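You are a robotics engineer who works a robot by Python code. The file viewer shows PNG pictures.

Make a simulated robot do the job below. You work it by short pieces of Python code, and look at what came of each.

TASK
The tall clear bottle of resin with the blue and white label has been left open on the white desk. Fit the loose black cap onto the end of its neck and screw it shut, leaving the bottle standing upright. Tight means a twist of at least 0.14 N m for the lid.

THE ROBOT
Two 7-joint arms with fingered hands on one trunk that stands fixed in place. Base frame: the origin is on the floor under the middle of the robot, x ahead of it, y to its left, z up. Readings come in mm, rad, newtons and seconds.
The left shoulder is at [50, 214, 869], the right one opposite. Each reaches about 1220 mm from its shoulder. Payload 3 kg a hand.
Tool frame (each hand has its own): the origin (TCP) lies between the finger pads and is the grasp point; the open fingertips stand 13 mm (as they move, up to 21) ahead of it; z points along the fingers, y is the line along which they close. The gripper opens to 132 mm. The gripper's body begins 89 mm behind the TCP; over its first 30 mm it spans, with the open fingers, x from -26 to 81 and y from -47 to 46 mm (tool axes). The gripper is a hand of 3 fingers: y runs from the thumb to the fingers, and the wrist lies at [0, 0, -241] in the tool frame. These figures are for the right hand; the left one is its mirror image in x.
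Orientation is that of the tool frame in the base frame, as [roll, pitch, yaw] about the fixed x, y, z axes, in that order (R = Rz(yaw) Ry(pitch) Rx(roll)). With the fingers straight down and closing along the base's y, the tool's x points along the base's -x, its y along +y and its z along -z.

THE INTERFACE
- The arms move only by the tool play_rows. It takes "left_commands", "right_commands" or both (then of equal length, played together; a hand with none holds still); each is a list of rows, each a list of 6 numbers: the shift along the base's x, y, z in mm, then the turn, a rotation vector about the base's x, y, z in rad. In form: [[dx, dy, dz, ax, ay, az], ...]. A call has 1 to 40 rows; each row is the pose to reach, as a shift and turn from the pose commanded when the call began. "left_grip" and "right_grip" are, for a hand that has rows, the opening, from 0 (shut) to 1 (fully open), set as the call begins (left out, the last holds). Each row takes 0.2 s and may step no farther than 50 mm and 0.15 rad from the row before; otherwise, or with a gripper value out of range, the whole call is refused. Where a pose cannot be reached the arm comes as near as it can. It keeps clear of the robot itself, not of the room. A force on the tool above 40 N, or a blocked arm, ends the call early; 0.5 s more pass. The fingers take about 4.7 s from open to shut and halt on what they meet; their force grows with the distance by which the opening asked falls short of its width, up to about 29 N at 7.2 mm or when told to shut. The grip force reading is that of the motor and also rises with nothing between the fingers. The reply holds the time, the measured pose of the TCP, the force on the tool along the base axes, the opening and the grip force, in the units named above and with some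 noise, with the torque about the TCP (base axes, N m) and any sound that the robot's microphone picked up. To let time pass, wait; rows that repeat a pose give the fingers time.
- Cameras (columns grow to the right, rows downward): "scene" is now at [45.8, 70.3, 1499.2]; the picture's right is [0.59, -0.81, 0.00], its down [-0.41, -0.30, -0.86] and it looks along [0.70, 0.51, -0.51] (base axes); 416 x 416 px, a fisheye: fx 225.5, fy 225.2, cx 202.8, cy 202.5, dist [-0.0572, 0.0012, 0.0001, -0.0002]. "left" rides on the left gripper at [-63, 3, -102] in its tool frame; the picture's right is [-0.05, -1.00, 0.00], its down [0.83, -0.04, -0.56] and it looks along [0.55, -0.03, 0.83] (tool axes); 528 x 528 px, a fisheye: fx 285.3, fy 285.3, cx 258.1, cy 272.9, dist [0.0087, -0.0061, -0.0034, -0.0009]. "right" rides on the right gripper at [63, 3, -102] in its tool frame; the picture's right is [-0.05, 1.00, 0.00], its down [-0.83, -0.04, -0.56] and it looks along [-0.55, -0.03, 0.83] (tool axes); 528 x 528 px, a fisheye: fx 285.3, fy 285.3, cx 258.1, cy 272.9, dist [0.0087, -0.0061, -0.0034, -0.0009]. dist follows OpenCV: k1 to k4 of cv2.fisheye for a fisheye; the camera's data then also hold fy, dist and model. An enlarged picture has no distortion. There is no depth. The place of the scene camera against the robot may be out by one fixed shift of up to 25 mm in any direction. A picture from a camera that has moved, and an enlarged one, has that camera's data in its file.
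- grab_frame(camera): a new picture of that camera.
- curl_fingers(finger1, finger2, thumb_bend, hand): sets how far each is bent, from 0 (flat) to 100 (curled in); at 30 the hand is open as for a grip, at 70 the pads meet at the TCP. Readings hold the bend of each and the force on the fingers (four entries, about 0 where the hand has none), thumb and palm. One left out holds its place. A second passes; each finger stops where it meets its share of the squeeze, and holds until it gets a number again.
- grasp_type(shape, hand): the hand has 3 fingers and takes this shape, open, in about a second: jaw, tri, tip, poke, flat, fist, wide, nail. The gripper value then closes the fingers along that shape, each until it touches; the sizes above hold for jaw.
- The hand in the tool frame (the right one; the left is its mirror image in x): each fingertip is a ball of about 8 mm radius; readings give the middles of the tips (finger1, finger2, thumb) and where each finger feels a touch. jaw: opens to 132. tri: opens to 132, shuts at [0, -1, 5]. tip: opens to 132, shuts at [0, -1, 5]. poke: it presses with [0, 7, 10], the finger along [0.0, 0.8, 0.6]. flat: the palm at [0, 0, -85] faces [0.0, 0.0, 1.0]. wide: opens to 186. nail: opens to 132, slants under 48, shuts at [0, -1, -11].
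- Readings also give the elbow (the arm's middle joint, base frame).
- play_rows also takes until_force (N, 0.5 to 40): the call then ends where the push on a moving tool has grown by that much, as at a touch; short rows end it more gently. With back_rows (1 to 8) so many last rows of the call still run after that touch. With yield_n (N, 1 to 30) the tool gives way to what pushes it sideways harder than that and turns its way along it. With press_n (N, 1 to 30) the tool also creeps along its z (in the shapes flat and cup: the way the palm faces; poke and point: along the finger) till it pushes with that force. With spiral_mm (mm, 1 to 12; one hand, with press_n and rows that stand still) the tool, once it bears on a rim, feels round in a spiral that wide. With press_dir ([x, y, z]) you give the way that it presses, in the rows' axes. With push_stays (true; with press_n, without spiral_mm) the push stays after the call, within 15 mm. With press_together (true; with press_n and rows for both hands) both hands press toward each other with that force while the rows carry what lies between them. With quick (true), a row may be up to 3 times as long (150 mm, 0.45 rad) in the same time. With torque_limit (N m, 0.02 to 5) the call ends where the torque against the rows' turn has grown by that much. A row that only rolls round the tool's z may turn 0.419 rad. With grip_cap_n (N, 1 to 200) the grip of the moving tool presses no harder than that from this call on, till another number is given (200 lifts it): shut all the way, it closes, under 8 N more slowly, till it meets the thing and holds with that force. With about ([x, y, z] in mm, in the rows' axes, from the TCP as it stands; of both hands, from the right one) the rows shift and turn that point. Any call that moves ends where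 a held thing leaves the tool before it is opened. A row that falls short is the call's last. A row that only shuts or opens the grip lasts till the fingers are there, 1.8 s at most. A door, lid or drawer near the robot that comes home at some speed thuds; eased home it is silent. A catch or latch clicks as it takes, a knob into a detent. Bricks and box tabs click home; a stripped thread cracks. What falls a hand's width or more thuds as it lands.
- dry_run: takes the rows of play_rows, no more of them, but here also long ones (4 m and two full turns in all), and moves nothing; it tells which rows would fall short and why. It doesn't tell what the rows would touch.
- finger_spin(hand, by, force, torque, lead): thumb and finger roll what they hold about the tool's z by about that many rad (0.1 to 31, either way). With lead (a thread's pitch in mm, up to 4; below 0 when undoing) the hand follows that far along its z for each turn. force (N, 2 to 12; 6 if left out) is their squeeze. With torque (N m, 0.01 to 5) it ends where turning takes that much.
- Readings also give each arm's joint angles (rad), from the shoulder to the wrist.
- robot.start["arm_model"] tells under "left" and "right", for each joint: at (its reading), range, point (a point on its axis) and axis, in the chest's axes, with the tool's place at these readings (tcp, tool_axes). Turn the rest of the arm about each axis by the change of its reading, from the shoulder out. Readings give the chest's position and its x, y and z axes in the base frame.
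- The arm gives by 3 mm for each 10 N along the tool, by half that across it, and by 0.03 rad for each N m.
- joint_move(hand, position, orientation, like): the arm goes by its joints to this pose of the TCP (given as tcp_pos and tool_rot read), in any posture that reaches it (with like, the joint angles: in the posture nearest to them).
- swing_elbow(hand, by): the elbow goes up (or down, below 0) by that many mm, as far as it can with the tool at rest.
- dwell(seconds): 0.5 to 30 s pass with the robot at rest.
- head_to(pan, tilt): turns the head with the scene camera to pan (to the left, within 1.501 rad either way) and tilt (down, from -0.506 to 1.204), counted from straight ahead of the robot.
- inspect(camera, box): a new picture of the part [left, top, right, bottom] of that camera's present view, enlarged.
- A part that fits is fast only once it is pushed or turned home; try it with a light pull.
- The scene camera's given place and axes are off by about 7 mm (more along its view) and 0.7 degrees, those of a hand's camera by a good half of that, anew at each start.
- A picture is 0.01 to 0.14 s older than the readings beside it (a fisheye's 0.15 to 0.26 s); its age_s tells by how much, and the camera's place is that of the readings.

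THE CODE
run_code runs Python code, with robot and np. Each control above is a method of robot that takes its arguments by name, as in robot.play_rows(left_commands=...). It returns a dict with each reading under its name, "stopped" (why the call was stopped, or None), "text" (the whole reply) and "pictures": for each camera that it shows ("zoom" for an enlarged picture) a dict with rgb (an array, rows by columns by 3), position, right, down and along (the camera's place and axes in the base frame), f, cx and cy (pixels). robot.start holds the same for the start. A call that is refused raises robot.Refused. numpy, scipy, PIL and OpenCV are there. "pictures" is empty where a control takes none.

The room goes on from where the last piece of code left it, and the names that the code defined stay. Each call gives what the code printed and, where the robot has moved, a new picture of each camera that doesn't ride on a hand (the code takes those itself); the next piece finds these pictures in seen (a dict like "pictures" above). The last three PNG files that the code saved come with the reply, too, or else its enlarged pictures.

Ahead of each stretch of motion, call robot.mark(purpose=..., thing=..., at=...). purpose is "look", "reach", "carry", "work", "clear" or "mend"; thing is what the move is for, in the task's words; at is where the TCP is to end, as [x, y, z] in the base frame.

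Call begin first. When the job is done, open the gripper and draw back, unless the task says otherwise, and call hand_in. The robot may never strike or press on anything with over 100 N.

Request:
begin()

```text
The code runs in /workdir/runs/start0.
time_s: 0.0
left_tcp_pos: [513.7, 365.8, 1042.1]
left_tool_rot: [-3.14, 0.0, -3.01]
left_wrist_force: [-1.0, 1.0, -0.5]
left_wrist_torque: [0.03, 0.01, -0.02]
left_grip_width: 132.2
left_grasp_force: 0.0
left_shape: jaw
left_bend: [30.0, 30.0, 30.0]
left_finger forces: [0.0, 0.0, 0.0, 0.1, 0.0, 0.0]
left_fingertips: [[-11.6, 73.8, 4.9], [11.8, 74.2, 4.5], [0.5, -75.2, 3.6]]
left_joint angles: [0.349, 0.082, -0.03, 0.393, 0.061, 0.442, 1.351]
left_elbow: [296.9, 287.3, 1435.3]
right_tcp_pos: [605.9, -173.9, 1054.5]
right_tool_rot: [-3.14, 0.0, -3.01]
right_wrist_force: [-0.6, -0.9, 0.6]
right_wrist_torque: [-0.05, -0.03, 0.01]
right_grip_width: 132.0
right_grasp_force: 0.1
right_shape: jaw
right_bend: [30.0, 30.0, 30.0]
right_finger forces: [0.0, 0.1, 0.0, 0.0, 0.0, 0.0]
right_fingertips: [[12.1, 74.0, 4.3], [-11.8, 73.0, 5.2], [0.2, -75.6, 4.3]]
right_joint angles: [-0.234, 0.14, 0.12, 0.304, -0.222, 0.497, -1.55]
right_elbow: [368.1, -210.6, 1412.9]
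chest position: [-0.7, -0.1, 954.0]
chest axes: [[1.0, 0.0, 0.0], [0.0, 1.0, 0.0], [0.0, 0.0, 1.0]]
head pan, tilt: [0.634, 0.531]
at 0 s; pictures: scene
```

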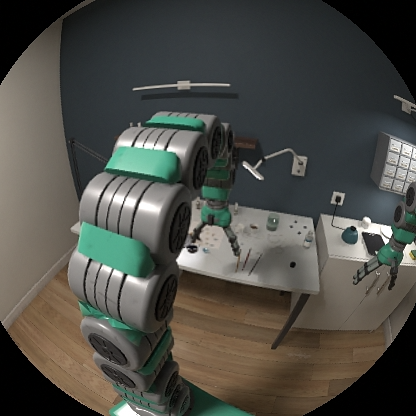

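```python
from PIL import Image
import json
def save(p,name,scale=1):
    im=Image.fromarray(np.asarray(p['rgb']).astype(np.uint8))
    if scale!=1: im=im.resize((int(im.width*scale),int(im.height*scale)),Image.LANCZOS)
    im.save(name)
def meta(p): return {k:v for k,v in p.items() if k!='rgb'}
print(robot.start.keys())
print(json.dumps(robot.start['arm_model'],default=str))
z=robot.inspect(camera='scene',box=[180,170,330,320]); print(z['text']); p=z['pictures']['zoom']; print(meta(p), p['rgb'].shape); save(p,'z0.png'); z0=p
l0=robot.grab_frame(camera='left')['pictures']['left']; save(l0,'l0.png',2); print(meta(l0))
r0=robot.grab_frame(camera='right')['pictures']['right']; save(r0,'r0.png',2); print(meta(r0))
print(meta(robot.start['pictures']['scene']))
```

```text
dict_keys(['stopped', 'text', 'time_s', 'left_tcp_pos', 'left_tool_rot', 'left_wrist_force', 'left_wrist_torque', 'left_grip_width', 'left_grasp_force', 'left_shape', 'left_bend', 'left_finger forces', 'left_fingertips', 'left_joint angles', 'left_elbow', 'right_tcp_pos', 'right_tool_rot', 'right_wrist_force', 'right_wrist_torque', 'right_grip_width', 'right_grasp_force', 'right_shape', 'right_bend', 'right_finger forces', 'right_fingertips', 'right_joint angles', 'right_elbow', 'chest position', 'chest axes', 'head pan, tilt', 'pictures', 'arm_model'])
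{"left": {"at": [0.34994, 0.08238, -0.03019, 0.39235, 0.06039, 0.44157, 1.35106], "range": [[-2.46091, 2.46091], [-0.41888, 0.64577], [-0.62832, 0.62832], [-0.29671, 0.64577], [-2.86234, 2.86234], [-0.68068, 0.68068], [-3.00197, 3.00197]], "point": [[50.0, 213.7, -85.0], [67.5, 220.1, 150.2], [103.2, 230.7, 297.1], [299.2, 287.6, 480.9], [368.2, 312.7, 462.5], [513.3, 365.7, 330.0], [513.3, 365.7, 270.0]], "axis": [[0.0, 0.0, 1.0], [-1.0283, 2.8183, 0.0], [-1.8217, -0.6647, 0.4897], [-1.313, 3.7711, 0.2341], [-0.9112, -0.3324, 0.2433], [-1.0281, 2.8183, -0.0001], [-0.0002, 0.0, 1.0]], "slides": [false, false, false, false, false, false, false], "tcp": [513.4, 365.7, 88.6], "tool_axes": [[-0.9915, -0.1297, -0.0002], [-0.1297, 0.9915, 0.0], [0.0002, 0.0, -1.0]]}, "right": {"at": [-0.23457, 0.14032, 0.12113, 0.30439, -0.22131, 0.49812, -1.54968], "range": [[-2.46091, 2.46091], [-0.41888, 0.64577], [-0.62832, 0.62832], [-0.29671, 0.64577], [-2.86234, 2.86234], [-0.68068, 0.68068], [-3.00197, 3.00197]], "point": [[50.0, -213.8, -85.0], [80.7, -206.4, 147.8], [142.8, -201.0, 285.6], [367.9, -210.4, 461.5], [442.5, -199.0, 455.6], [605.7, -174.2, 342.9], [605.7, -174.2, 282.9]], "axis": [[0.0, 0.0, -1.0], [-0.6974, 2.9178, 0.0], [1.7756, 0.4244, -0.8169], [-0.5217, 3.868, 0.8755], [0.9857, 0.1503, -0.0766], [-0.4522, 2.9657, 0.0002], [-0.0002, 0.0, -1.0]], "slides": [false, false, false, false, false, false, false], "tcp": [605.6, -174.2, 101.5], "tool_axes": [[-0.9915, -0.1298, 0.0002], [-0.1298, 0.9915, 0.0001], [-0.0002, 0.0, -1.0]]}}
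2.13 times; it has an f, cx and cy of its own
{'position': array([  45.8,   70.3, 1499.2]), 'right': array([ 0.5919, -0.806 ,  0.    ]), 'down': array([-0.408 , -0.2997, -0.8624]), 'along': array([ 0.6951,  0.5105, -0.5063]), 'f': 480.9, 'cx': 54.6, 'cy': 81.1, 'age_s': 0.209} (416, 416, 3)
{'position': array([ 575. ,  376.6, 1144.3]), 'right': array([ 0.1801, -0.9837,  0.0017]), 'down': array([-0.8189, -0.1489,  0.5543]), 'along': array([-0.5449, -0.1012, -0.8324]), 'f': 285.3, 'cx': 258.1, 'cy': 272.9, 'fy': 285.3, 'dist': array([ 0.0087, -0.0061, -0.0034, -0.0009]), 'model': 'fisheye', 'age_s': 0.182}
{'position': array([ 543.2, -180.2, 1157.5]), 'right': array([-0.0777,  0.9969, -0.    ]), 'down': array([0.8293, 0.0646, 0.555 ]), 'along': array([ 0.5534,  0.0431, -0.8318]), 'f': 285.3, 'cx': 258.1, 'cy': 272.9, 'fy': 285.3, 'dist': array([ 0.0087, -0.0061, -0.0034, -0.0009]), 'model': 'fisheye', 'age_s': 0.198}
{'position': array([  45.8,   70.3, 1499.2]), 'right': array([ 0.5919, -0.806 ,  0.    ]), 'down': array([-0.408 , -0.2997, -0.8624]), 'along': array([ 0.6951,  0.5105, -0.5063]), 'f': 225.5, 'cx': 202.8, 'cy': 202.5, 'fy': 225.2, 'dist': array([-0.0572,  0.0012,  0.0001, -0.0002]), 'model': 'fisheye', 'age_s': 0.209}
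at 0 s; pictures: z0.png, l0.png, r0.png
```

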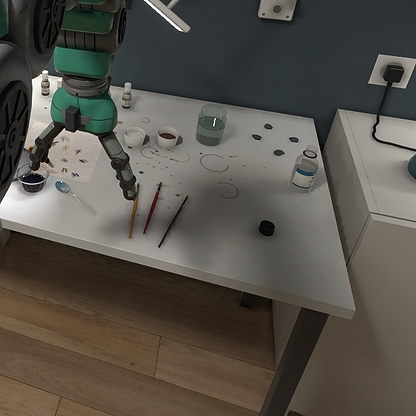

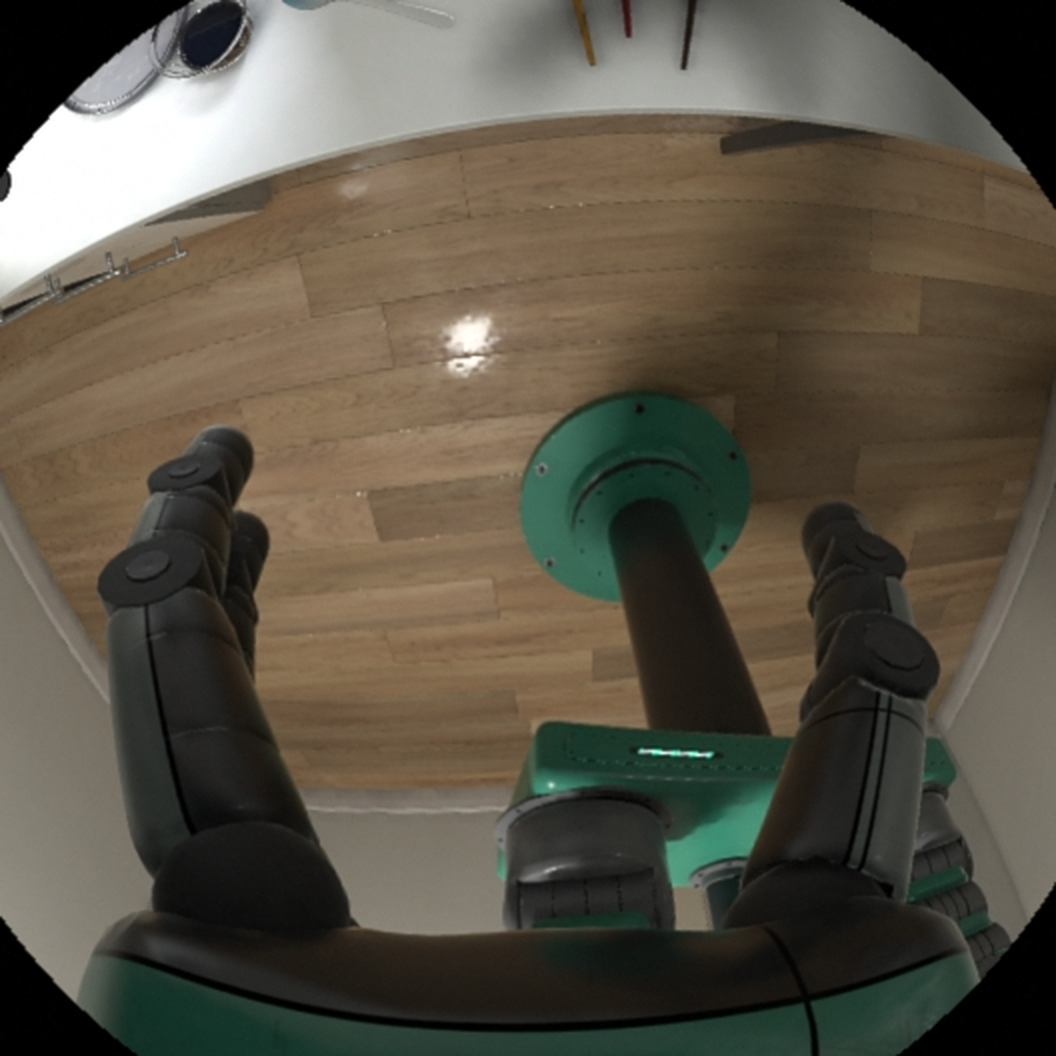

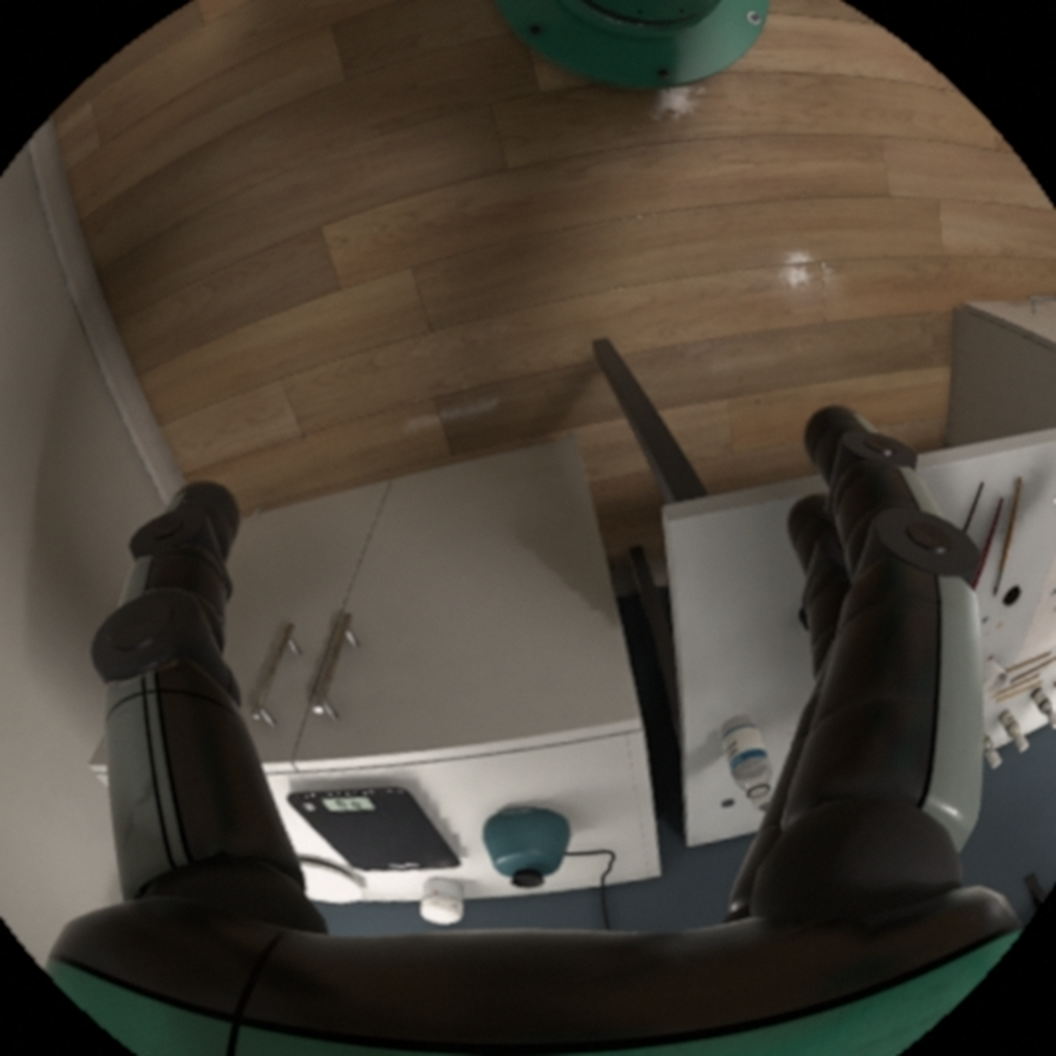

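```python
def zoom(cam,box,name,scale=2):
    z=robot.inspect(camera=cam,box=[int(b) for b in box]); p=z['pictures']['zoom']; save(p,name,scale); print(name,z['text'],{k:p[k] for k in('f','cx','cy')},p['rgb'].shape); return p
zb=zoom('scene',[276,214,336,274],'zb.png')
zr=zoom('right',[335,345,415,425],'zr.png')
zr2=zoom('right',[300,230,470,440],'zr2.png')
print(meta(zb),meta(zr))
```

```text
zb.png 4.77 times; it has an f, cx and cy of its own {'f': 1075.3, 'cx': -364.4, 'cy': -30.7} (416, 416, 3)
zr.png 4.56 times; it has an f, cx and cy of its own {'f': 1299.9, 'cx': -367.0, 'cy': -341.6} (528, 528, 3)
zr2.png 1.77 times; it has an f, cx and cy of its own {'f': 504.8, 'cx': -48.6, 'cy': 94.3} (528, 528, 3)
{'position': array([  45.8,   70.3, 1499.2]), 'right': array([ 0.5919, -0.806 ,  0.    ]), 'down': array([-0.408 , -0.2997, -0.8624]), 'along': array([ 0.6951,  0.5105, -0.5063]), 'f': 1075.3, 'cx': -364.4, 'cy': -30.7, 'age_s': 0.209} {'position': array([ 543.2, -180.2, 1157.5]), 'right': array([-0.0777,  0.9969, -0.    ]), 'down': array([0.8293, 0.0646, 0.555 ]), 'along': array([ 0.5534,  0.0431, -0.8318]), 'f': 1299.9, 'cx': -367.0, 'cy': -341.6, 'age_s': 0.198}
at 0 s; pictures: zb.png, zr.png, zr2.png
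```

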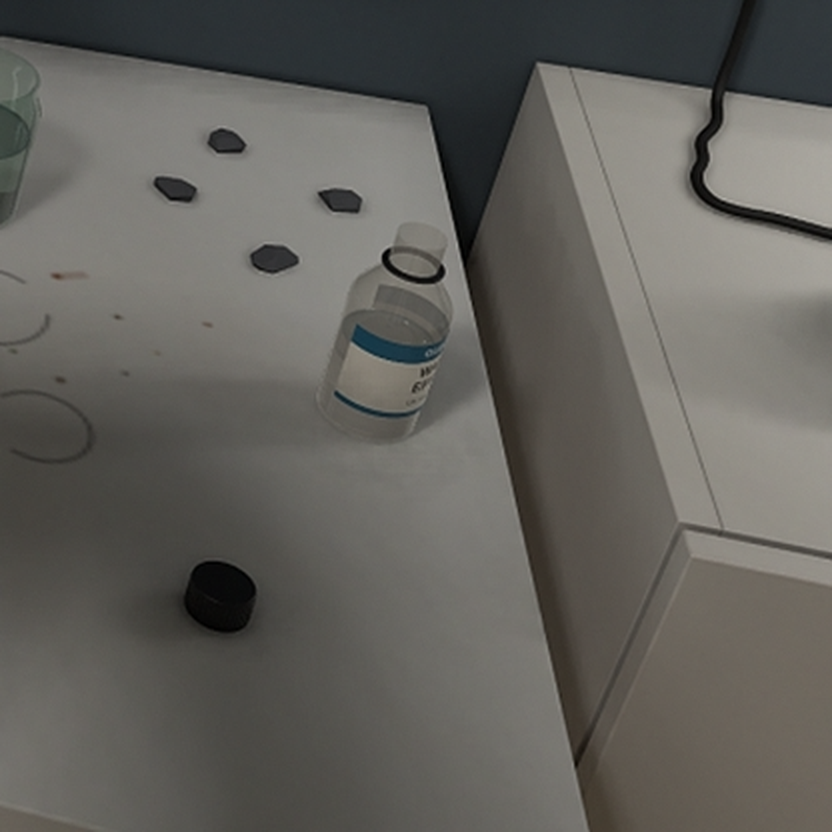

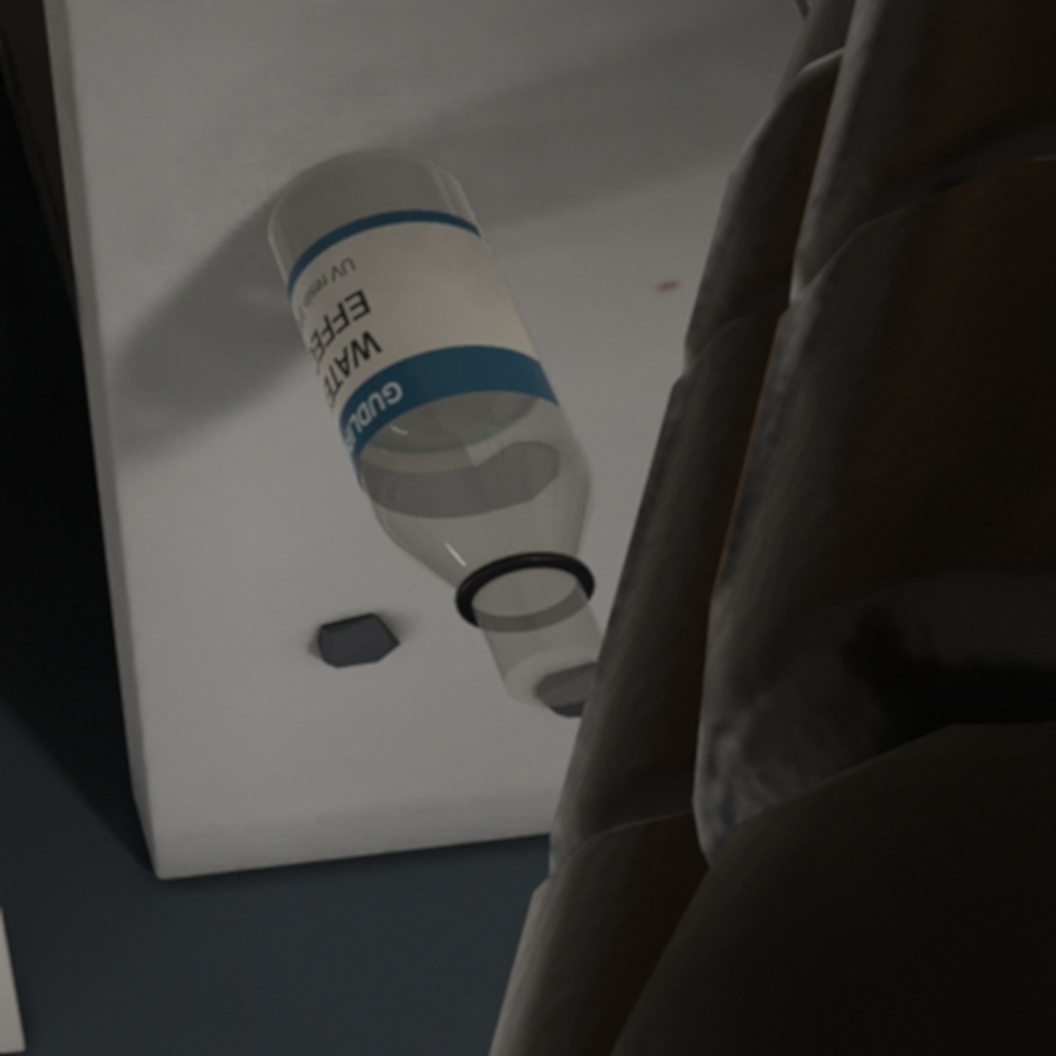

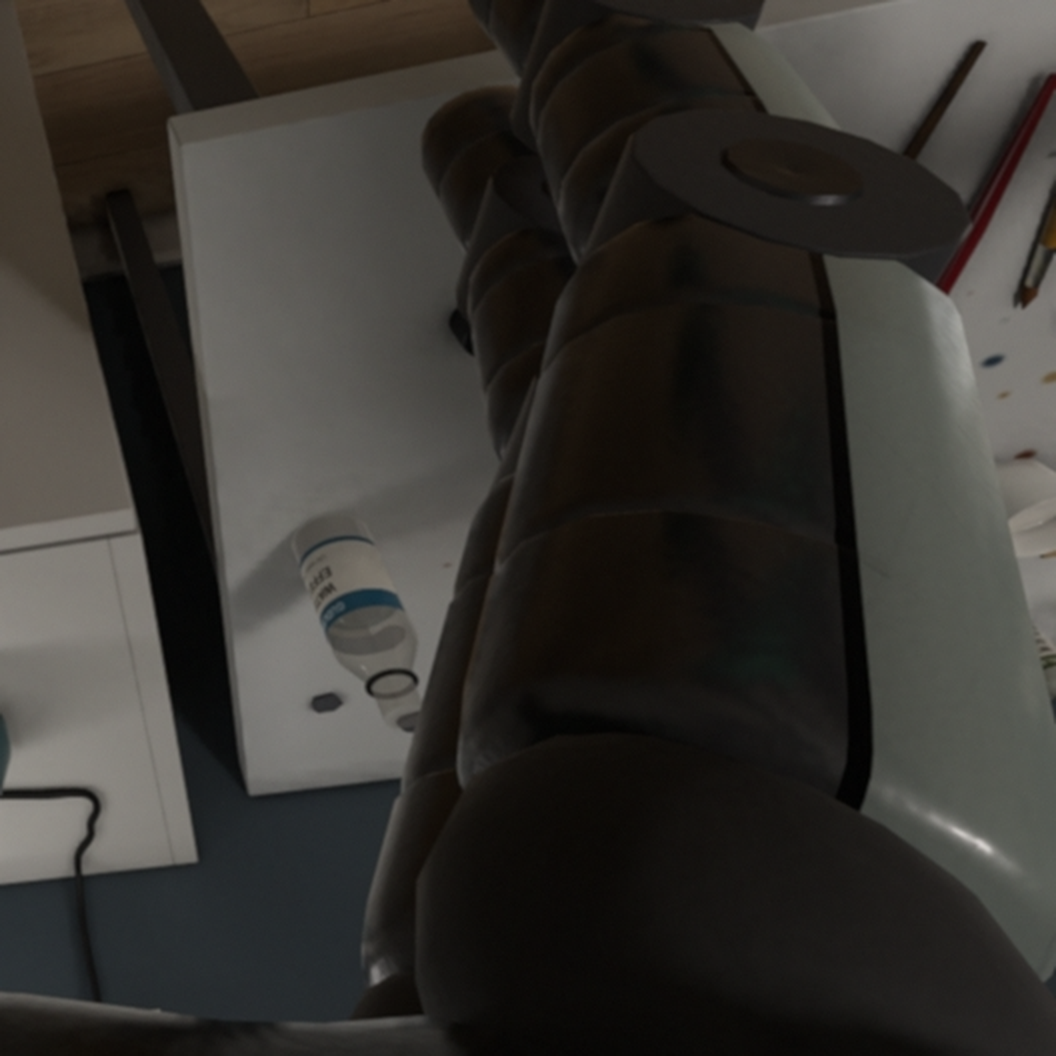

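```python
import cv2
from scipy.spatial.transform import Rotation as Rot
np.set_printoptions(precision=3,suppress=True,linewidth=160)
def ray(p,u,v,s=1):
    u=(u+0.5)/s-0.5; v=(v+0.5)/s-0.5
    if p.get('model')=='fisheye':
        K=np.array([[p['f'],0,p['cx']],[0,p['fy'],p['cy']],[0,0,1.]])
        x,y=cv2.fisheye.undistortPoints(np.array([[[u,v]]],float),K,np.array(p['dist'],float))[0,0]
    else:
        x=(u-p['cx'])/p['f']; y=(v-p['cy'])/p['f']
    d=np.array(p['right'])*x+np.array(p['down'])*y+np.array(p['along'])
    return np.array(p['position'],float), d/np.linalg.norm(d)
def proj(p,P,s=1):
    P=np.atleast_2d(np.array(P,float))-np.array(p['position'])
    c=np.stack([P@p['right'],P@p['down'],P@p['along']],1)
    if p.get('model')=='fisheye':
        r=np.hypot(c[:,0],c[:,1]); th=np.arctan2(r,c[:,2]); k=p['dist']
        td=th*(1+k[0]*th**2+k[1]*th**4+k[2]*th**6+k[3]*th**8)
        uv=np.stack([p['f']*td*c[:,0]/r+p['cx'],p['fy']*td*c[:,1]/r+p['cy']],1)
    else:
        uv=np.stack([p['f']*c[:,0]/c[:,2]+p['cx'],p['f']*c[:,1]/c[:,2]+p['cy']],1)
    return (uv+0.5)*s-0.5
def tri(*rays):
    A=np.zeros((3,3));b=np.zeros(3)
    for o,d in rays:
        M=np.eye(3)-np.outer(d,d);A+=M;b+=M@o
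    X=np.linalg.solve(A,b)
    return X,[round(float(np.linalg.norm(np.cross(X-o,d))),1) for o,d in rays]
def onz(r,z):
    o,d=r; return o+d*(z-o[2])/d[2]
print('ring',tri(ray(zb,413.5,265,2),ray(zr,525,592,2)))
print('far corner',tri(ray(zb,427,105,2),ray(zr,160,878,2)))
print('near corner',tri(ray(z0,355,310),ray(zr2,182,146,2)))
print('stone',tri(ray(zb,341,199,2),ray(zr,356,641,2)))
print('brush',tri(ray(z0,159,247),ray(zr2,979,43,2),ray(l0,684,69,2)))
print('brush',tri(ray(zr2,979,43,2),ray(l0,684,69,2)))
print('cab corner',tri(ray(zb,538,62,2),ray(zr2,197,862,2)))
print('cab corner near',tri(ray(zb,680,523,2),ray(zr2,137,535,2)))
for z in (720,730,740,750,760):
    print(z,onz(ray(zb,219,610,2),z),onz(ray(zb,221,583,2),z+18), onz(ray(zr2,449,322,2),z))
```

```text
ring (array([1011.447,  107.011,  861.887]), [9.9, 9.9])
far corner (array([1299.064,  137.252,  778.974]), [9.9, 9.9])
near corner (array([769.968, -36.632, 749.463]), [10.1, 10.1])
stone (array([1179.65 ,  157.259,  775.039]), [10.3, 10.3])
brush (array([693.162, 291.218, 755.384]), [12.4, 7.9, 6.6])
brush (array([695.664, 292.299, 764.627]), [1.4, 1.4])
cab corner (array([1311.017,   90.692,  820.478]), [9.4, 9.4])
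cab corner near (array([973.401, -22.78 , 806.529]), [11.1, 11.1])
720 [878.473 132.587 720.   ] [876.406 135.009 738.   ] [901.027 160.255 720.   ]
730 [867.787 131.787 730.   ] [865.494 134.159 748.   ] [892.848 152.473 730.   ]
740 [857.101 130.988 740.   ] [854.583 133.309 758.   ] [884.67  144.691 740.   ]
750 [846.414 130.188 750.   ] [843.671 132.459 768.   ] [876.491 136.909 750.   ]
760 [835.728 129.389 760.   ] [832.759 131.609 778.   ] [868.312 129.127 760.   ]
at 0 s; pictures: none, as the robot has not moved
```

```python
S=robot.start
def Rof(r,h): return Rot.from_euler('xyz',r[h+'_tool_rot']).as_matrix()
sc0=S['pictures']['scene']
tipsW={}
for h in('left','right'):
    R=np.array(S['arm_model'][h]['tool_axes']).T
    tipsW[h]=np.array(S[h+'_tcp_pos'])+np.array(S[h+'_fingertips'])@R.T
    print(h,tipsW[h],proj(sc0,tipsW[h]),S[h+'_tool_rot'],S[h+'_joint angles'])
def mark(p,pts,name,scale=2,rad=4,lines=None):
    im=np.array(Image.fromarray(np.asarray(p['rgb']).astype(np.uint8)).resize((p['rgb'].shape[1]*scale,p['rgb'].shape[0]*scale),Image.LANCZOS))
    if pts is not None:
      for uv in proj(p,pts,scale):
        if np.all(np.abs(uv)<1e4): cv2.circle(im,(int(round(uv[0])),int(round(uv[1]))),rad,(255,0,0),1)
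    for L in (lines or []):
        cv2.polylines(im,[np.round(proj(p,L,scale)*16).astype(np.int32)],False,(255,255,0),1,cv2.LINE_AA,4)
    Image.fromarray(im).save(name)
zl=zoom('scene',[185,205,250,270],'a.png'); mark(zl,tipsW['left'],'a.png')
zrt=zoom('scene',[345,240,410,305],'b.png'); mark(zrt,tipsW['right'],'b.png')
zc=zoom('scene',[280,252,305,277],'c.png')
```

```text
left [[ 515.631  440.477 1037.202]
 [ 492.377  437.839 1037.598]
 [ 522.958  291.174 1038.5  ]] [[196.741 231.095]
 [193.054 234.754]
 [236.705 246.746]] [-3.14, 0.0, -3.01] [0.349, 0.082, -0.03, 0.393, 0.061, 0.442, 1.351]
right [[ 584.297 -102.1   1050.21 ]
 [ 608.123  -99.989 1049.305]
 [ 615.514 -248.883 1050.192]] [[355.872 275.703]
 [355.914 270.677]
 [390.375 281.416]] [-3.14, 0.0, -3.01] [-0.234, 0.14, 0.12, 0.304, -0.222, 0.497, -1.55]
a.png 6.04 times; it has an f, cx and cy of its own {'f': 1362.9, 'cx': 113.1, 'cy': -15.2} (416, 416, 3)
b.png 1.85 times; it has an f, cx and cy of its own {'f': 418.1, 'cx': -319.9, 'cy': -16.6} (416, 416, 3)
c.png 6.88 times; it has an f, cx and cy of its own {'f': 1551.8, 'cx': -479.6, 'cy': -268.7} (416, 416, 3)
at 0 s; pictures: a.png, b.png, c.png
```

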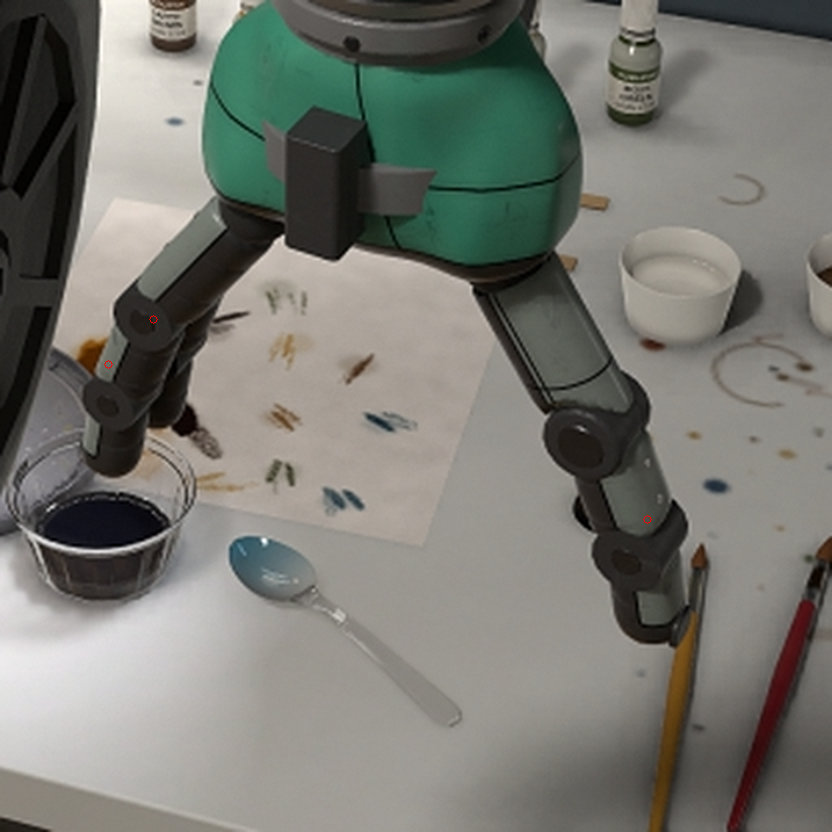

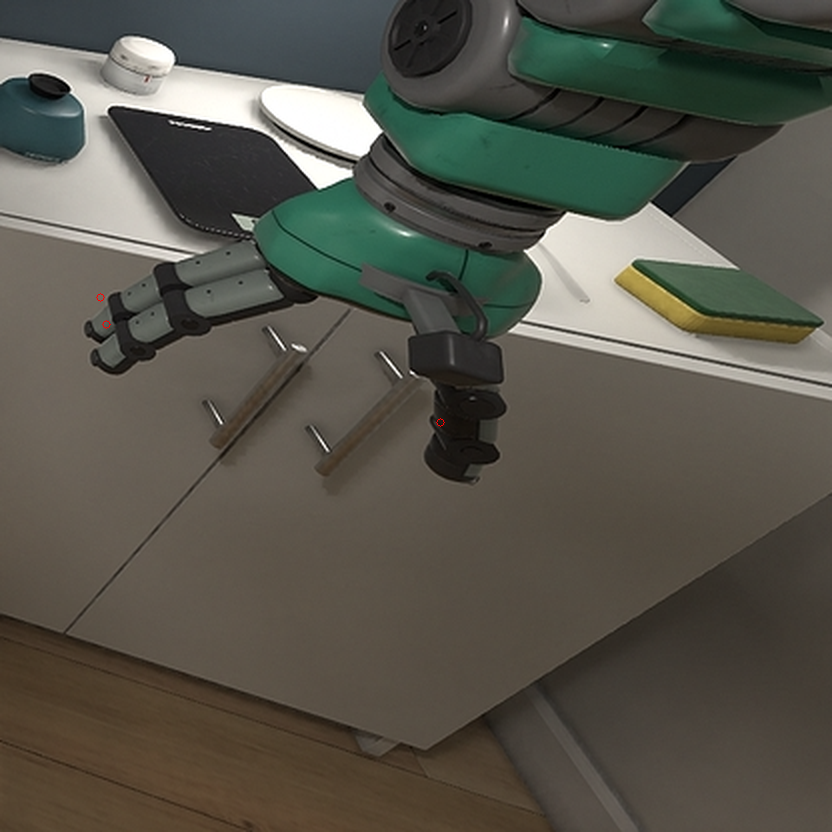

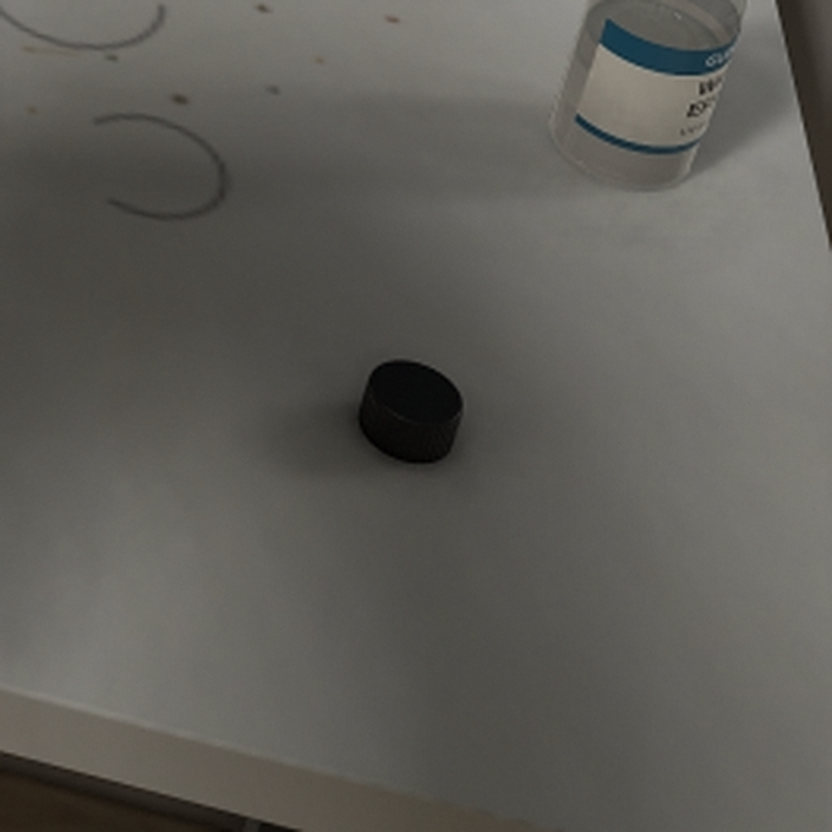

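```python
def Rtool(zdir,ydir):
    z=np.array(zdir,float);z/=np.linalg.norm(z);y=np.array(ydir,float);y-=z*(y@z);y/=np.linalg.norm(y)
    return np.stack([np.cross(y,z),y,z],1)
cmd={h:(np.array(S[h+'_tcp_pos'],float),np.array(S['arm_model'][h]['tool_axes']).T) for h in('left','right')}
def row(h,P,R):
    return [float(x) for x in np.r_[np.array(P)-cmd[h][0],Rot.from_matrix(R@cmd[h][1].T).as_rotvec()]]
for h in('left','right'):
    for P in ([850,135,775],[1011,107,885],[950,107,885],[900,107,885],[850,107,885]):
        r=robot.dry_run(**{h+'_commands':[row(h,P,cmd[h][1])]})
        print(h,P,r['text'])
```

```text
left [850, 135, 775] every row is in reach
left fingertips at the last pose, as now bent (base frame): [[852.0, 210.0, 770.0], [828.0, 207.0, 770.0], [859.0, 61.0, 771.0]]
left [1011, 107, 885] left hand would fall short: row 1 (row 1: joint 6 at its end (1 is at the shoulder); short by 216.0 mm and 0.0 rad; no clear posture reaches the last pose from here)
left fingertips at the last pose, as now bent (base frame): [[1013.0, 182.0, 880.0], [989.0, 179.0, 880.0], [1020.0, 33.0, 881.0]]
left [950, 107, 885] left hand would fall short: row 1 (row 1: joint 6 at its end (1 is at the shoulder); short by 146.0 mm and 0.0 rad; no clear posture reaches the last pose from here; it does with the tool turned by [0.07, -0.524, 0.0] rad about the base axes)
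left fingertips at the last pose, as now bent (base frame): [[952.0, 182.0, 880.0], [928.0, 179.0, 880.0], [959.0, 33.0, 881.0]]
left [900, 107, 885] left hand would fall short: row 1 (row 1: joint 6 at its end (1 is at the shoulder); short by 84.0 mm and 0.0 rad; no clear posture reaches the last pose from here; it does with the tool turned by [0.035, -0.262, 0.0] rad about the base axes)
left fingertips at the last pose, as now bent (base frame): [[902.0, 182.0, 880.0], [878.0, 179.0, 880.0], [909.0, 33.0, 881.0]]
left [850, 107, 885] left hand would fall short: row 1 (row 1: joint 6 at its end (1 is at the shoulder); short by 18.0 mm and 0.0 rad; no clear posture reaches the last pose from here; it does with the tool turned by [-0.262, -0.035, 0.0] rad about the base axes)
left fingertips at the last pose, as now bent (base frame): [[852.0, 182.0, 880.0], [828.0, 179.0, 880.0], [859.0, 33.0, 881.0]]
right [850, 135, 775] right hand would fall short: row 1 (row 1: joint 6 at its end (1 is at the shoulder); short by 97.0 mm and 0.0 rad; no clear posture reaches the last pose from here; it does with the tool turned by [0.209, -0.157, 0.0] rad about the base axes)
right fingertips at the last pose, as now bent (base frame): [[828.0, 207.0, 771.0], [852.0, 210.0, 771.0], [859.0, 60.0, 772.0]]
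right [1011, 107, 885] right hand would fall short: row 1 (row 1: joint 6 at its end (1 is at the shoulder); short by 277.0 mm and 0.0 rad; no clear posture reaches the last pose from here)
right fingertips at the last pose, as now bent (base frame): [[989.0, 179.0, 881.0], [1013.0, 182.0, 881.0], [1020.0, 32.0, 882.0]]
right [950, 107, 885] right hand would fall short: row 1 (row 1: joint 6 at its end (1 is at the shoulder); short by 213.0 mm and 0.0 rad; no clear posture reaches the last pose from here)
right fingertips at the last pose, as now bent (base frame): [[928.0, 179.0, 881.0], [952.0, 182.0, 881.0], [959.0, 32.0, 882.0]]
right [900, 107, 885] right hand would fall short: row 1 (row 1: joint 6 at its end (1 is at the shoulder); short by 158.0 mm and 0.0 rad; no clear posture reaches the last pose from here; it does with the tool turned by [0.419, -0.314, 0.0] rad about the base axes)
right fingertips at the last pose, as now bent (base frame): [[878.0, 179.0, 881.0], [902.0, 182.0, 881.0], [909.0, 32.0, 882.0]]
right [850, 107, 885] right hand would fall short: row 1 (row 1: joint 6 at its end (1 is at the shoulder); short by 100.0 mm and 0.0 rad; no clear posture reaches the last pose from here; it does with the tool turned by [0.035, -0.262, 0.0] rad about the base axes)
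right fingertips at the last pose, as now bent (base frame): [[828.0, 179.0, 881.0], [852.0, 182.0, 881.0], [859.0, 32.0, 882.0]]
at 0 s; pictures: scene
```

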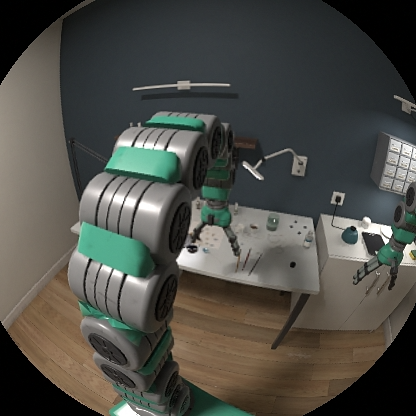

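```python
zl1=zoom('left',[205,0,365,75],'a.png')
zr3=zoom('right',[468,225,528,320],'b.png')
zs3=zoom('scene',[215,232,270,282],'c.png')
```

```text
a.png 2.08 times; it has an f, cx and cy of its own {'f': 593.2, 'cx': 167.1, 'cy': 970.8} (528, 528, 3)
b.png 3.64 times; it has an f, cx and cy of its own {'f': 1039.4, 'cx': -938.1, 'cy': 266.1} (528, 528, 3)
c.png 6.79 times; it has an f, cx and cy of its own {'f': 1531.0, 'cx': -83.2, 'cy': -189.1} (416, 416, 3)
at 0 s; pictures: a.png, b.png, c.png
```

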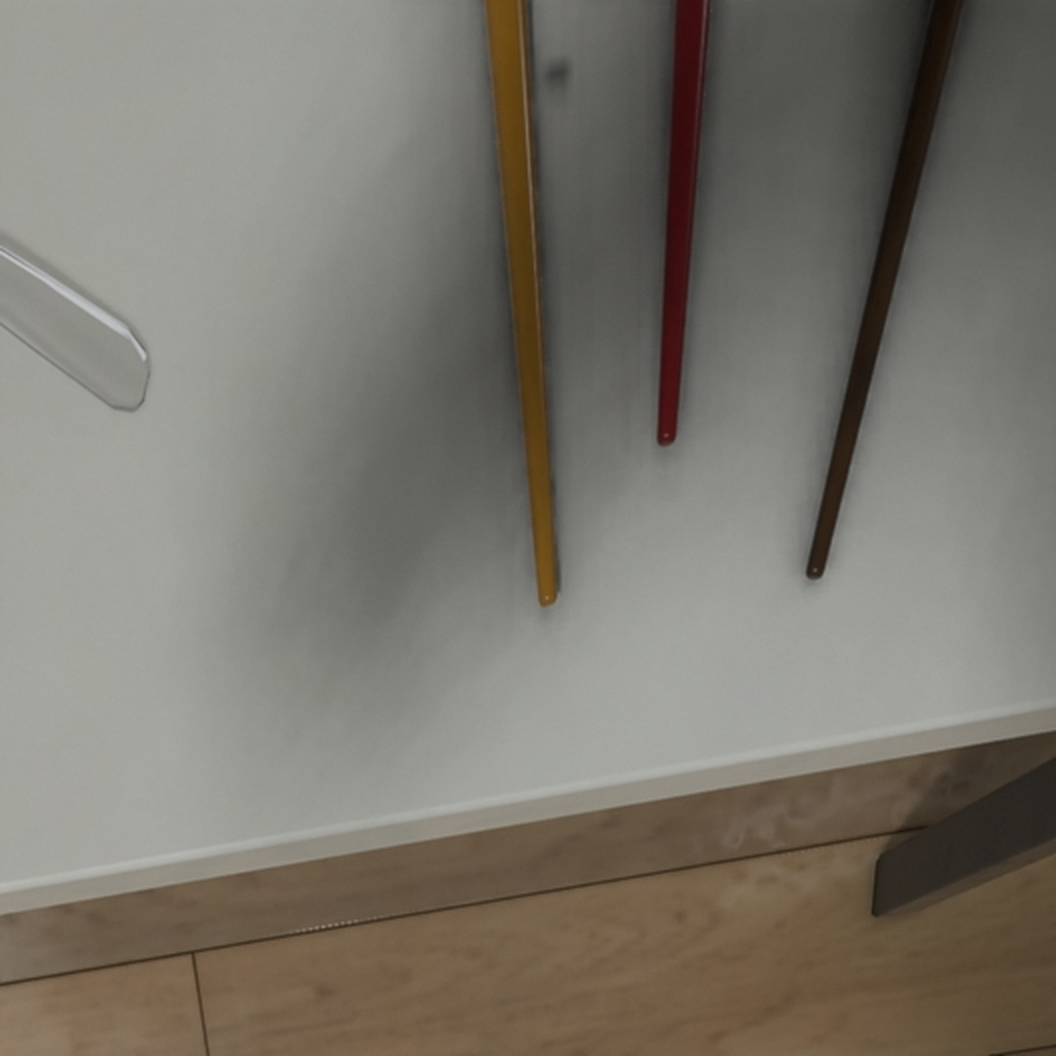

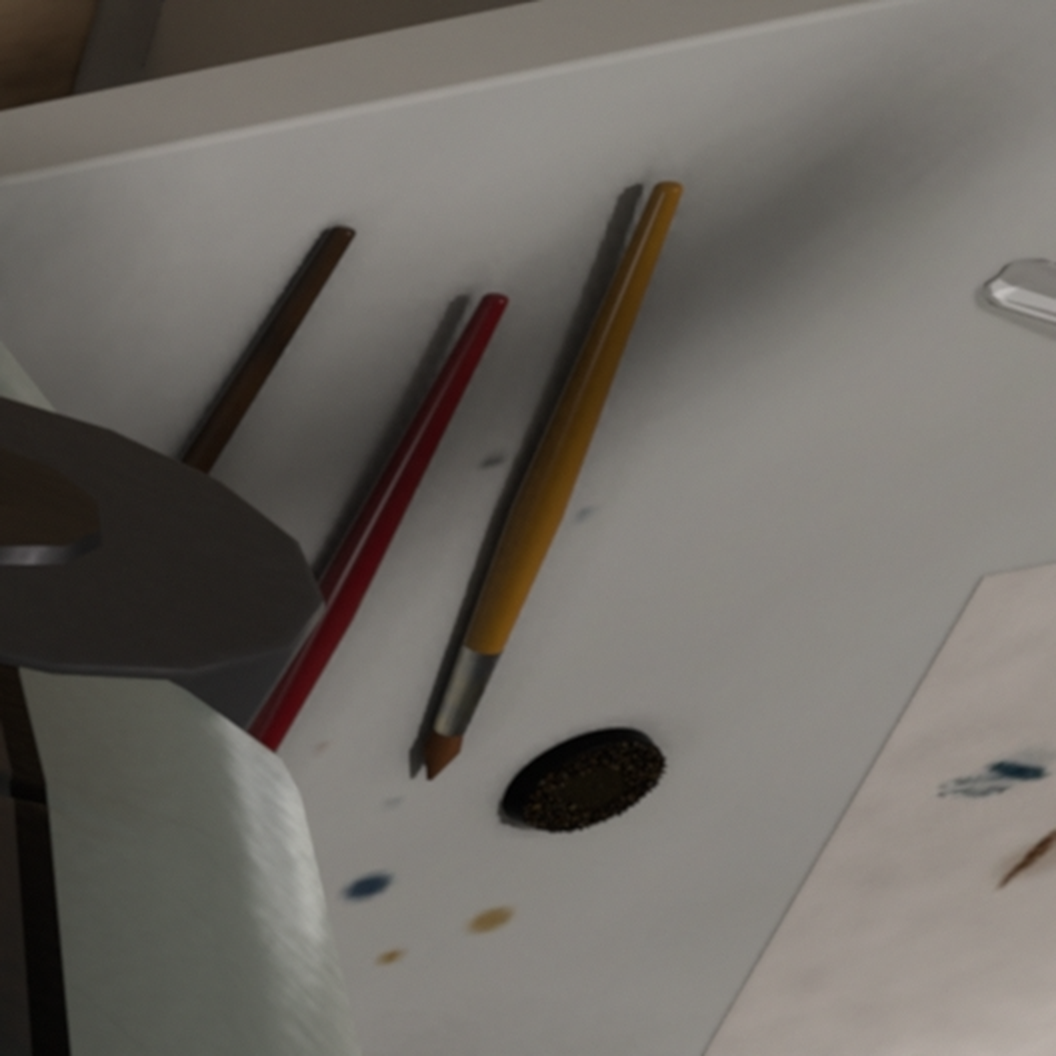

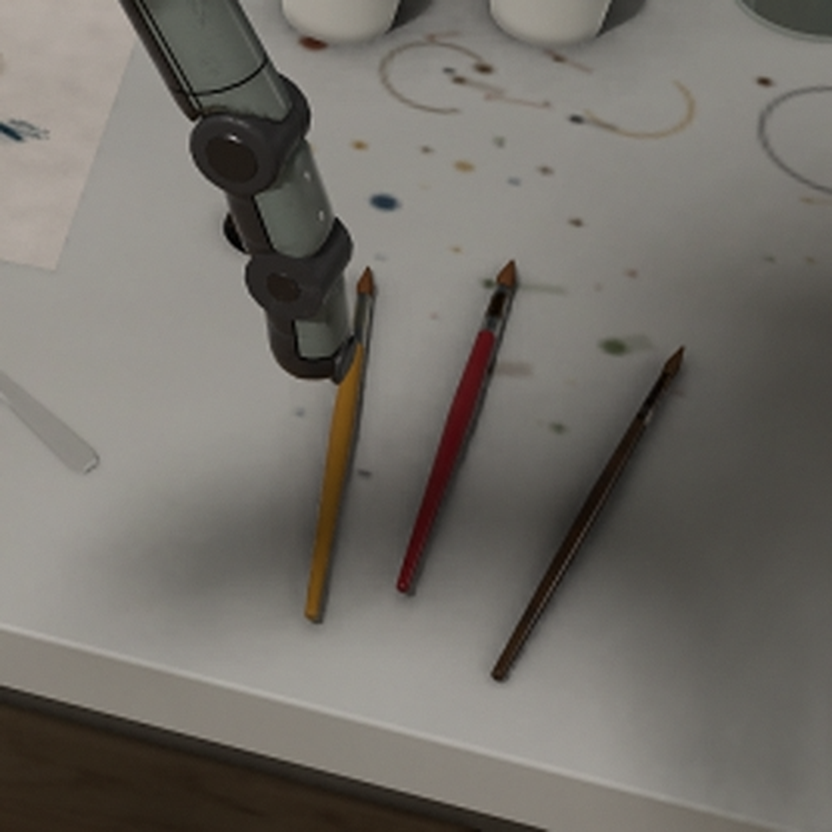

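```python
from scipy.optimize import least_squares
CE={'scene':np.zeros(6),'left':np.zeros(6),'right':np.zeros(6)}
def cor(p,cam,e=None):
    e=CE[cam] if e is None else e
    M=np.stack([p['right'],p['down'],p['along']],1)
    M2=M@Rot.from_rotvec(e[3:]).as_matrix()
    q=dict(p); q['position']=np.array(p['position'])+M@e[:3]; q['right'],q['down'],q['along']=M2.T
    return q
# observations: name -> (height over desk or None, fixed pos or None, [(cam,pic,u,v,scale,sigma_rad)])
OBS={
'brown':(2,None,[('left',zl1,815,573,2,.002),('right',zr3,341,232,2,.002),('scene',zs3,498,677,2,.001)]),
'red':(None,None,[('left',zl1,666,440,2,.002),('right',zr3,496,299,2,.002),('scene',zs3,403,589,2,.001)]),
'yel':(None,None,[('left',zl1,547,601,2,.002),('right',zr3,669,187,2,.002),('scene',zs3,312,617,2,.001)]),
'spot1':(0,None,[('left',zl1,557,72,2,.002),('right',zr3,491,460,2,.001),('scene',zs3,364,474,2,.0007)]),
'spot2':(0,None,[('right',zr3,584,514,2,.001),('scene',zs3,300,412,2,.0007)]),
'blue':(0,None,[('right',zr3,368,886,2,.001),('scene',zs3,384,202,2,.0007)]),
'ysp':(0,None,[('right',zr3,390,957,2,.001),('scene',zs3,360,145.5,2,.0007)]),
'paper':(0,None,[('right',zr3,982,577,2,.001),('scene',zs3,55,269,2,.001)]),
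'spoon':(None,None,[('left',zl1,145,385,2,.008),('right',zr3,992,283,2,.005),('scene',zs3,93,466,2,.002)]),
'ring':(None,None,[('scene',zb,413.5,265,2,.001),('right',zr,525,592,2,.001)]),
'far':(0,None,[('scene',zb,427,105,2,.001),('right',zr,160,878,2,.001)]),
'near':(0,None,[('scene',z0,355,310,1,.003),('right',zr2,182,146,2,.003)]),
'stone':(None,None,[('scene',zb,341,199,2,.002),('right',zr,356,641,2,.002)]),
'cabfar':(None,None,[('scene',zb,538,62,2,.001),('right',zr2,197,862,2,.002)]),
'lf1':(None,tipsW['left'][0],[('scene',zl,163,402,2,.003),('left',l0,220,458,2,.012)]),
'lf2':(None,tipsW['left'][1],[('scene',zl,114,450,2,.003),('left',l0,242,538,2,.012)]),
'lth':(None,tipsW['left'][2],[('scene',zl,650,612,2,.003),('left',l0,833,533,2,.012)]),
'rf1':(None,tipsW['right'][0],[('scene',zrt,111,358,2,.003),('right',r0,836,437,2,.012)]),
'rf2':(None,tipsW['right'][1],[('scene',zrt,103,328,2,.003),('right',r0,814,521,2,.012)]),
'rth':(None,tipsW['right'][2],[('scene',zrt,455,460,2,.003),('right',r0,206,513,2,.012)]),
}
def BA(OBS,extra=None,verbose=True):
    names=list(OBS); X0=[]
    for n in names:
        h,fx,ob=OBS[n]
        X0.append(fx if fx is not None else tri(*[ray(cor(p,c),u,v,s) for c,p,u,v,s,sg in ob])[0])
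    cams=['scene','left','right']
    pre=[]
    for i,n in enumerate(names):
        for c,p,u,v,s,sg in OBS[n][2]:
            o,d=ray(p,u,v,s); M=np.stack([p['right'],p['down'],p['along']],1)
            pre.append((i,cams.index(c),o,M,np.linalg.solve(M,d),sg))
    def res(x,det=False):
        E=x[:18].reshape(3,6); zd=x[18]; X=x[19:].reshape(-1,3); r=[];D=[]
        r+=list(E[0,:3]/15)+list(E[0,3:]/.009)
        for k in(1,2): r+=list(E[k,:3]/3)+list(E[k,3:]/.005)
        Rs=[Rot.from_rotvec(e[3:]).as_matrix() for e in E]
        for i,k,o,M,dc,sg in pre:
            d=M@Rs[k]@dc; w=X[i]-(o+M@E[k,:3]); w/=np.linalg.norm(w); e=(w-d/np.linalg.norm(d))/sg; r+=list(e); D.append((names[i],cams[k],round(float(np.linalg.norm(e)),1)))
        for i,n in enumerate(names):
            h,fx,_=OBS[n]
            if h is not None: r.append((X[i,2]-zd-h)/.7)
            if fx is not None: r+=list((X[i]-fx)/1.)
        return D if det else np.array(r)
    x0=np.r_[np.concatenate([CE[c] for c in cams]),760,np.concatenate(X0)]
    s=least_squares(res,x0,loss='soft_l1',x_scale='jac')
    for k,c in enumerate(cams): CE[c]=s.x[6*k:6*k+6]
    cov=np.linalg.inv(s.jac.T@s.jac); sd=np.sqrt(np.diag(cov))
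    PT={n:s.x[19+3*i:22+3*i] for i,n in enumerate(names)}
    if verbose:
        print(CE,'desk',s.x[18],sd[18]); print([d for d in res(s.x,True) if d[2]>1.5])
        for i,n in enumerate(names): print(n,PT[n],sd[19+3*i:22+3*i])
    return PT,s.x[18]
PT,zd=BA(OBS)
print('cap',onz(ray(cor(zc,'scene'),414.5,392,2),zd+18),onz(ray(cor(zc,'scene'),406,431,2),zd))
```

```text
{'scene': array([  1.743, -15.365,  -0.672,   0.009,  -0.004,   0.   ]), 'left': array([-5.434,  0.187, -2.83 ,  0.   , -0.002, -0.004]), 'right': array([ 1.251,  4.408, -0.001,  0.005,  0.   ,  0.004])} desk 761.5810443024435 3.03248044233125
[]
brown [698.477 298.746 763.542] [2.254 1.657 2.966]
red [709.616 337.519 766.811] [2.346 1.745 3.028]
yel [682.951 355.416 766.393] [2.21  1.736 3.019]
spot1 [751.053 372.598 761.444] [2.549 1.925 3.041]
spot2 [763.2   403.669 761.58 ] [2.691 2.194 3.053]
blue [876.606 431.22  761.573] [3.283 2.638 3.113]
ysp [900.331 453.821 761.614] [3.456 2.824 3.134]
paper [773.167 509.355 761.675] [2.986 2.816 3.126]
spoon [699.35  446.125 762.866] [3.864 3.288 5.218]
ring [1041.497  119.533  857.607] [4.594 2.453 3.13 ]
far [1357.922  155.479  761.67 ] [7.821 3.563 3.123]
near [775.982 -31.8   761.549] [2.788 1.892 3.096]
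stone [1221.096  173.258  764.432] [9.911 4.573 5.964]
cabfar [1374.11   106.679  803.741] [11.487  3.836  5.5  ]
lf1 [ 515.612  440.293 1037.208] [0.903 0.943 0.94 ]
lf2 [ 492.509  437.526 1037.241] [0.925 0.971 1.012]
lth [ 522.76   291.276 1038.195] [0.928 0.93  0.987]
rf1 [ 584.265 -102.117 1050.218] [0.901 0.9   0.935]
rf2 [ 608.02   -99.767 1049.311] [0.929 0.934 0.937]
rth [ 615.435 -249.174 1050.407] [0.94  0.991 0.988]
cap [863.637 142.945 779.581] [865.275 142.179 761.581]
at 0 s; pictures: none, as the robot has not moved
```

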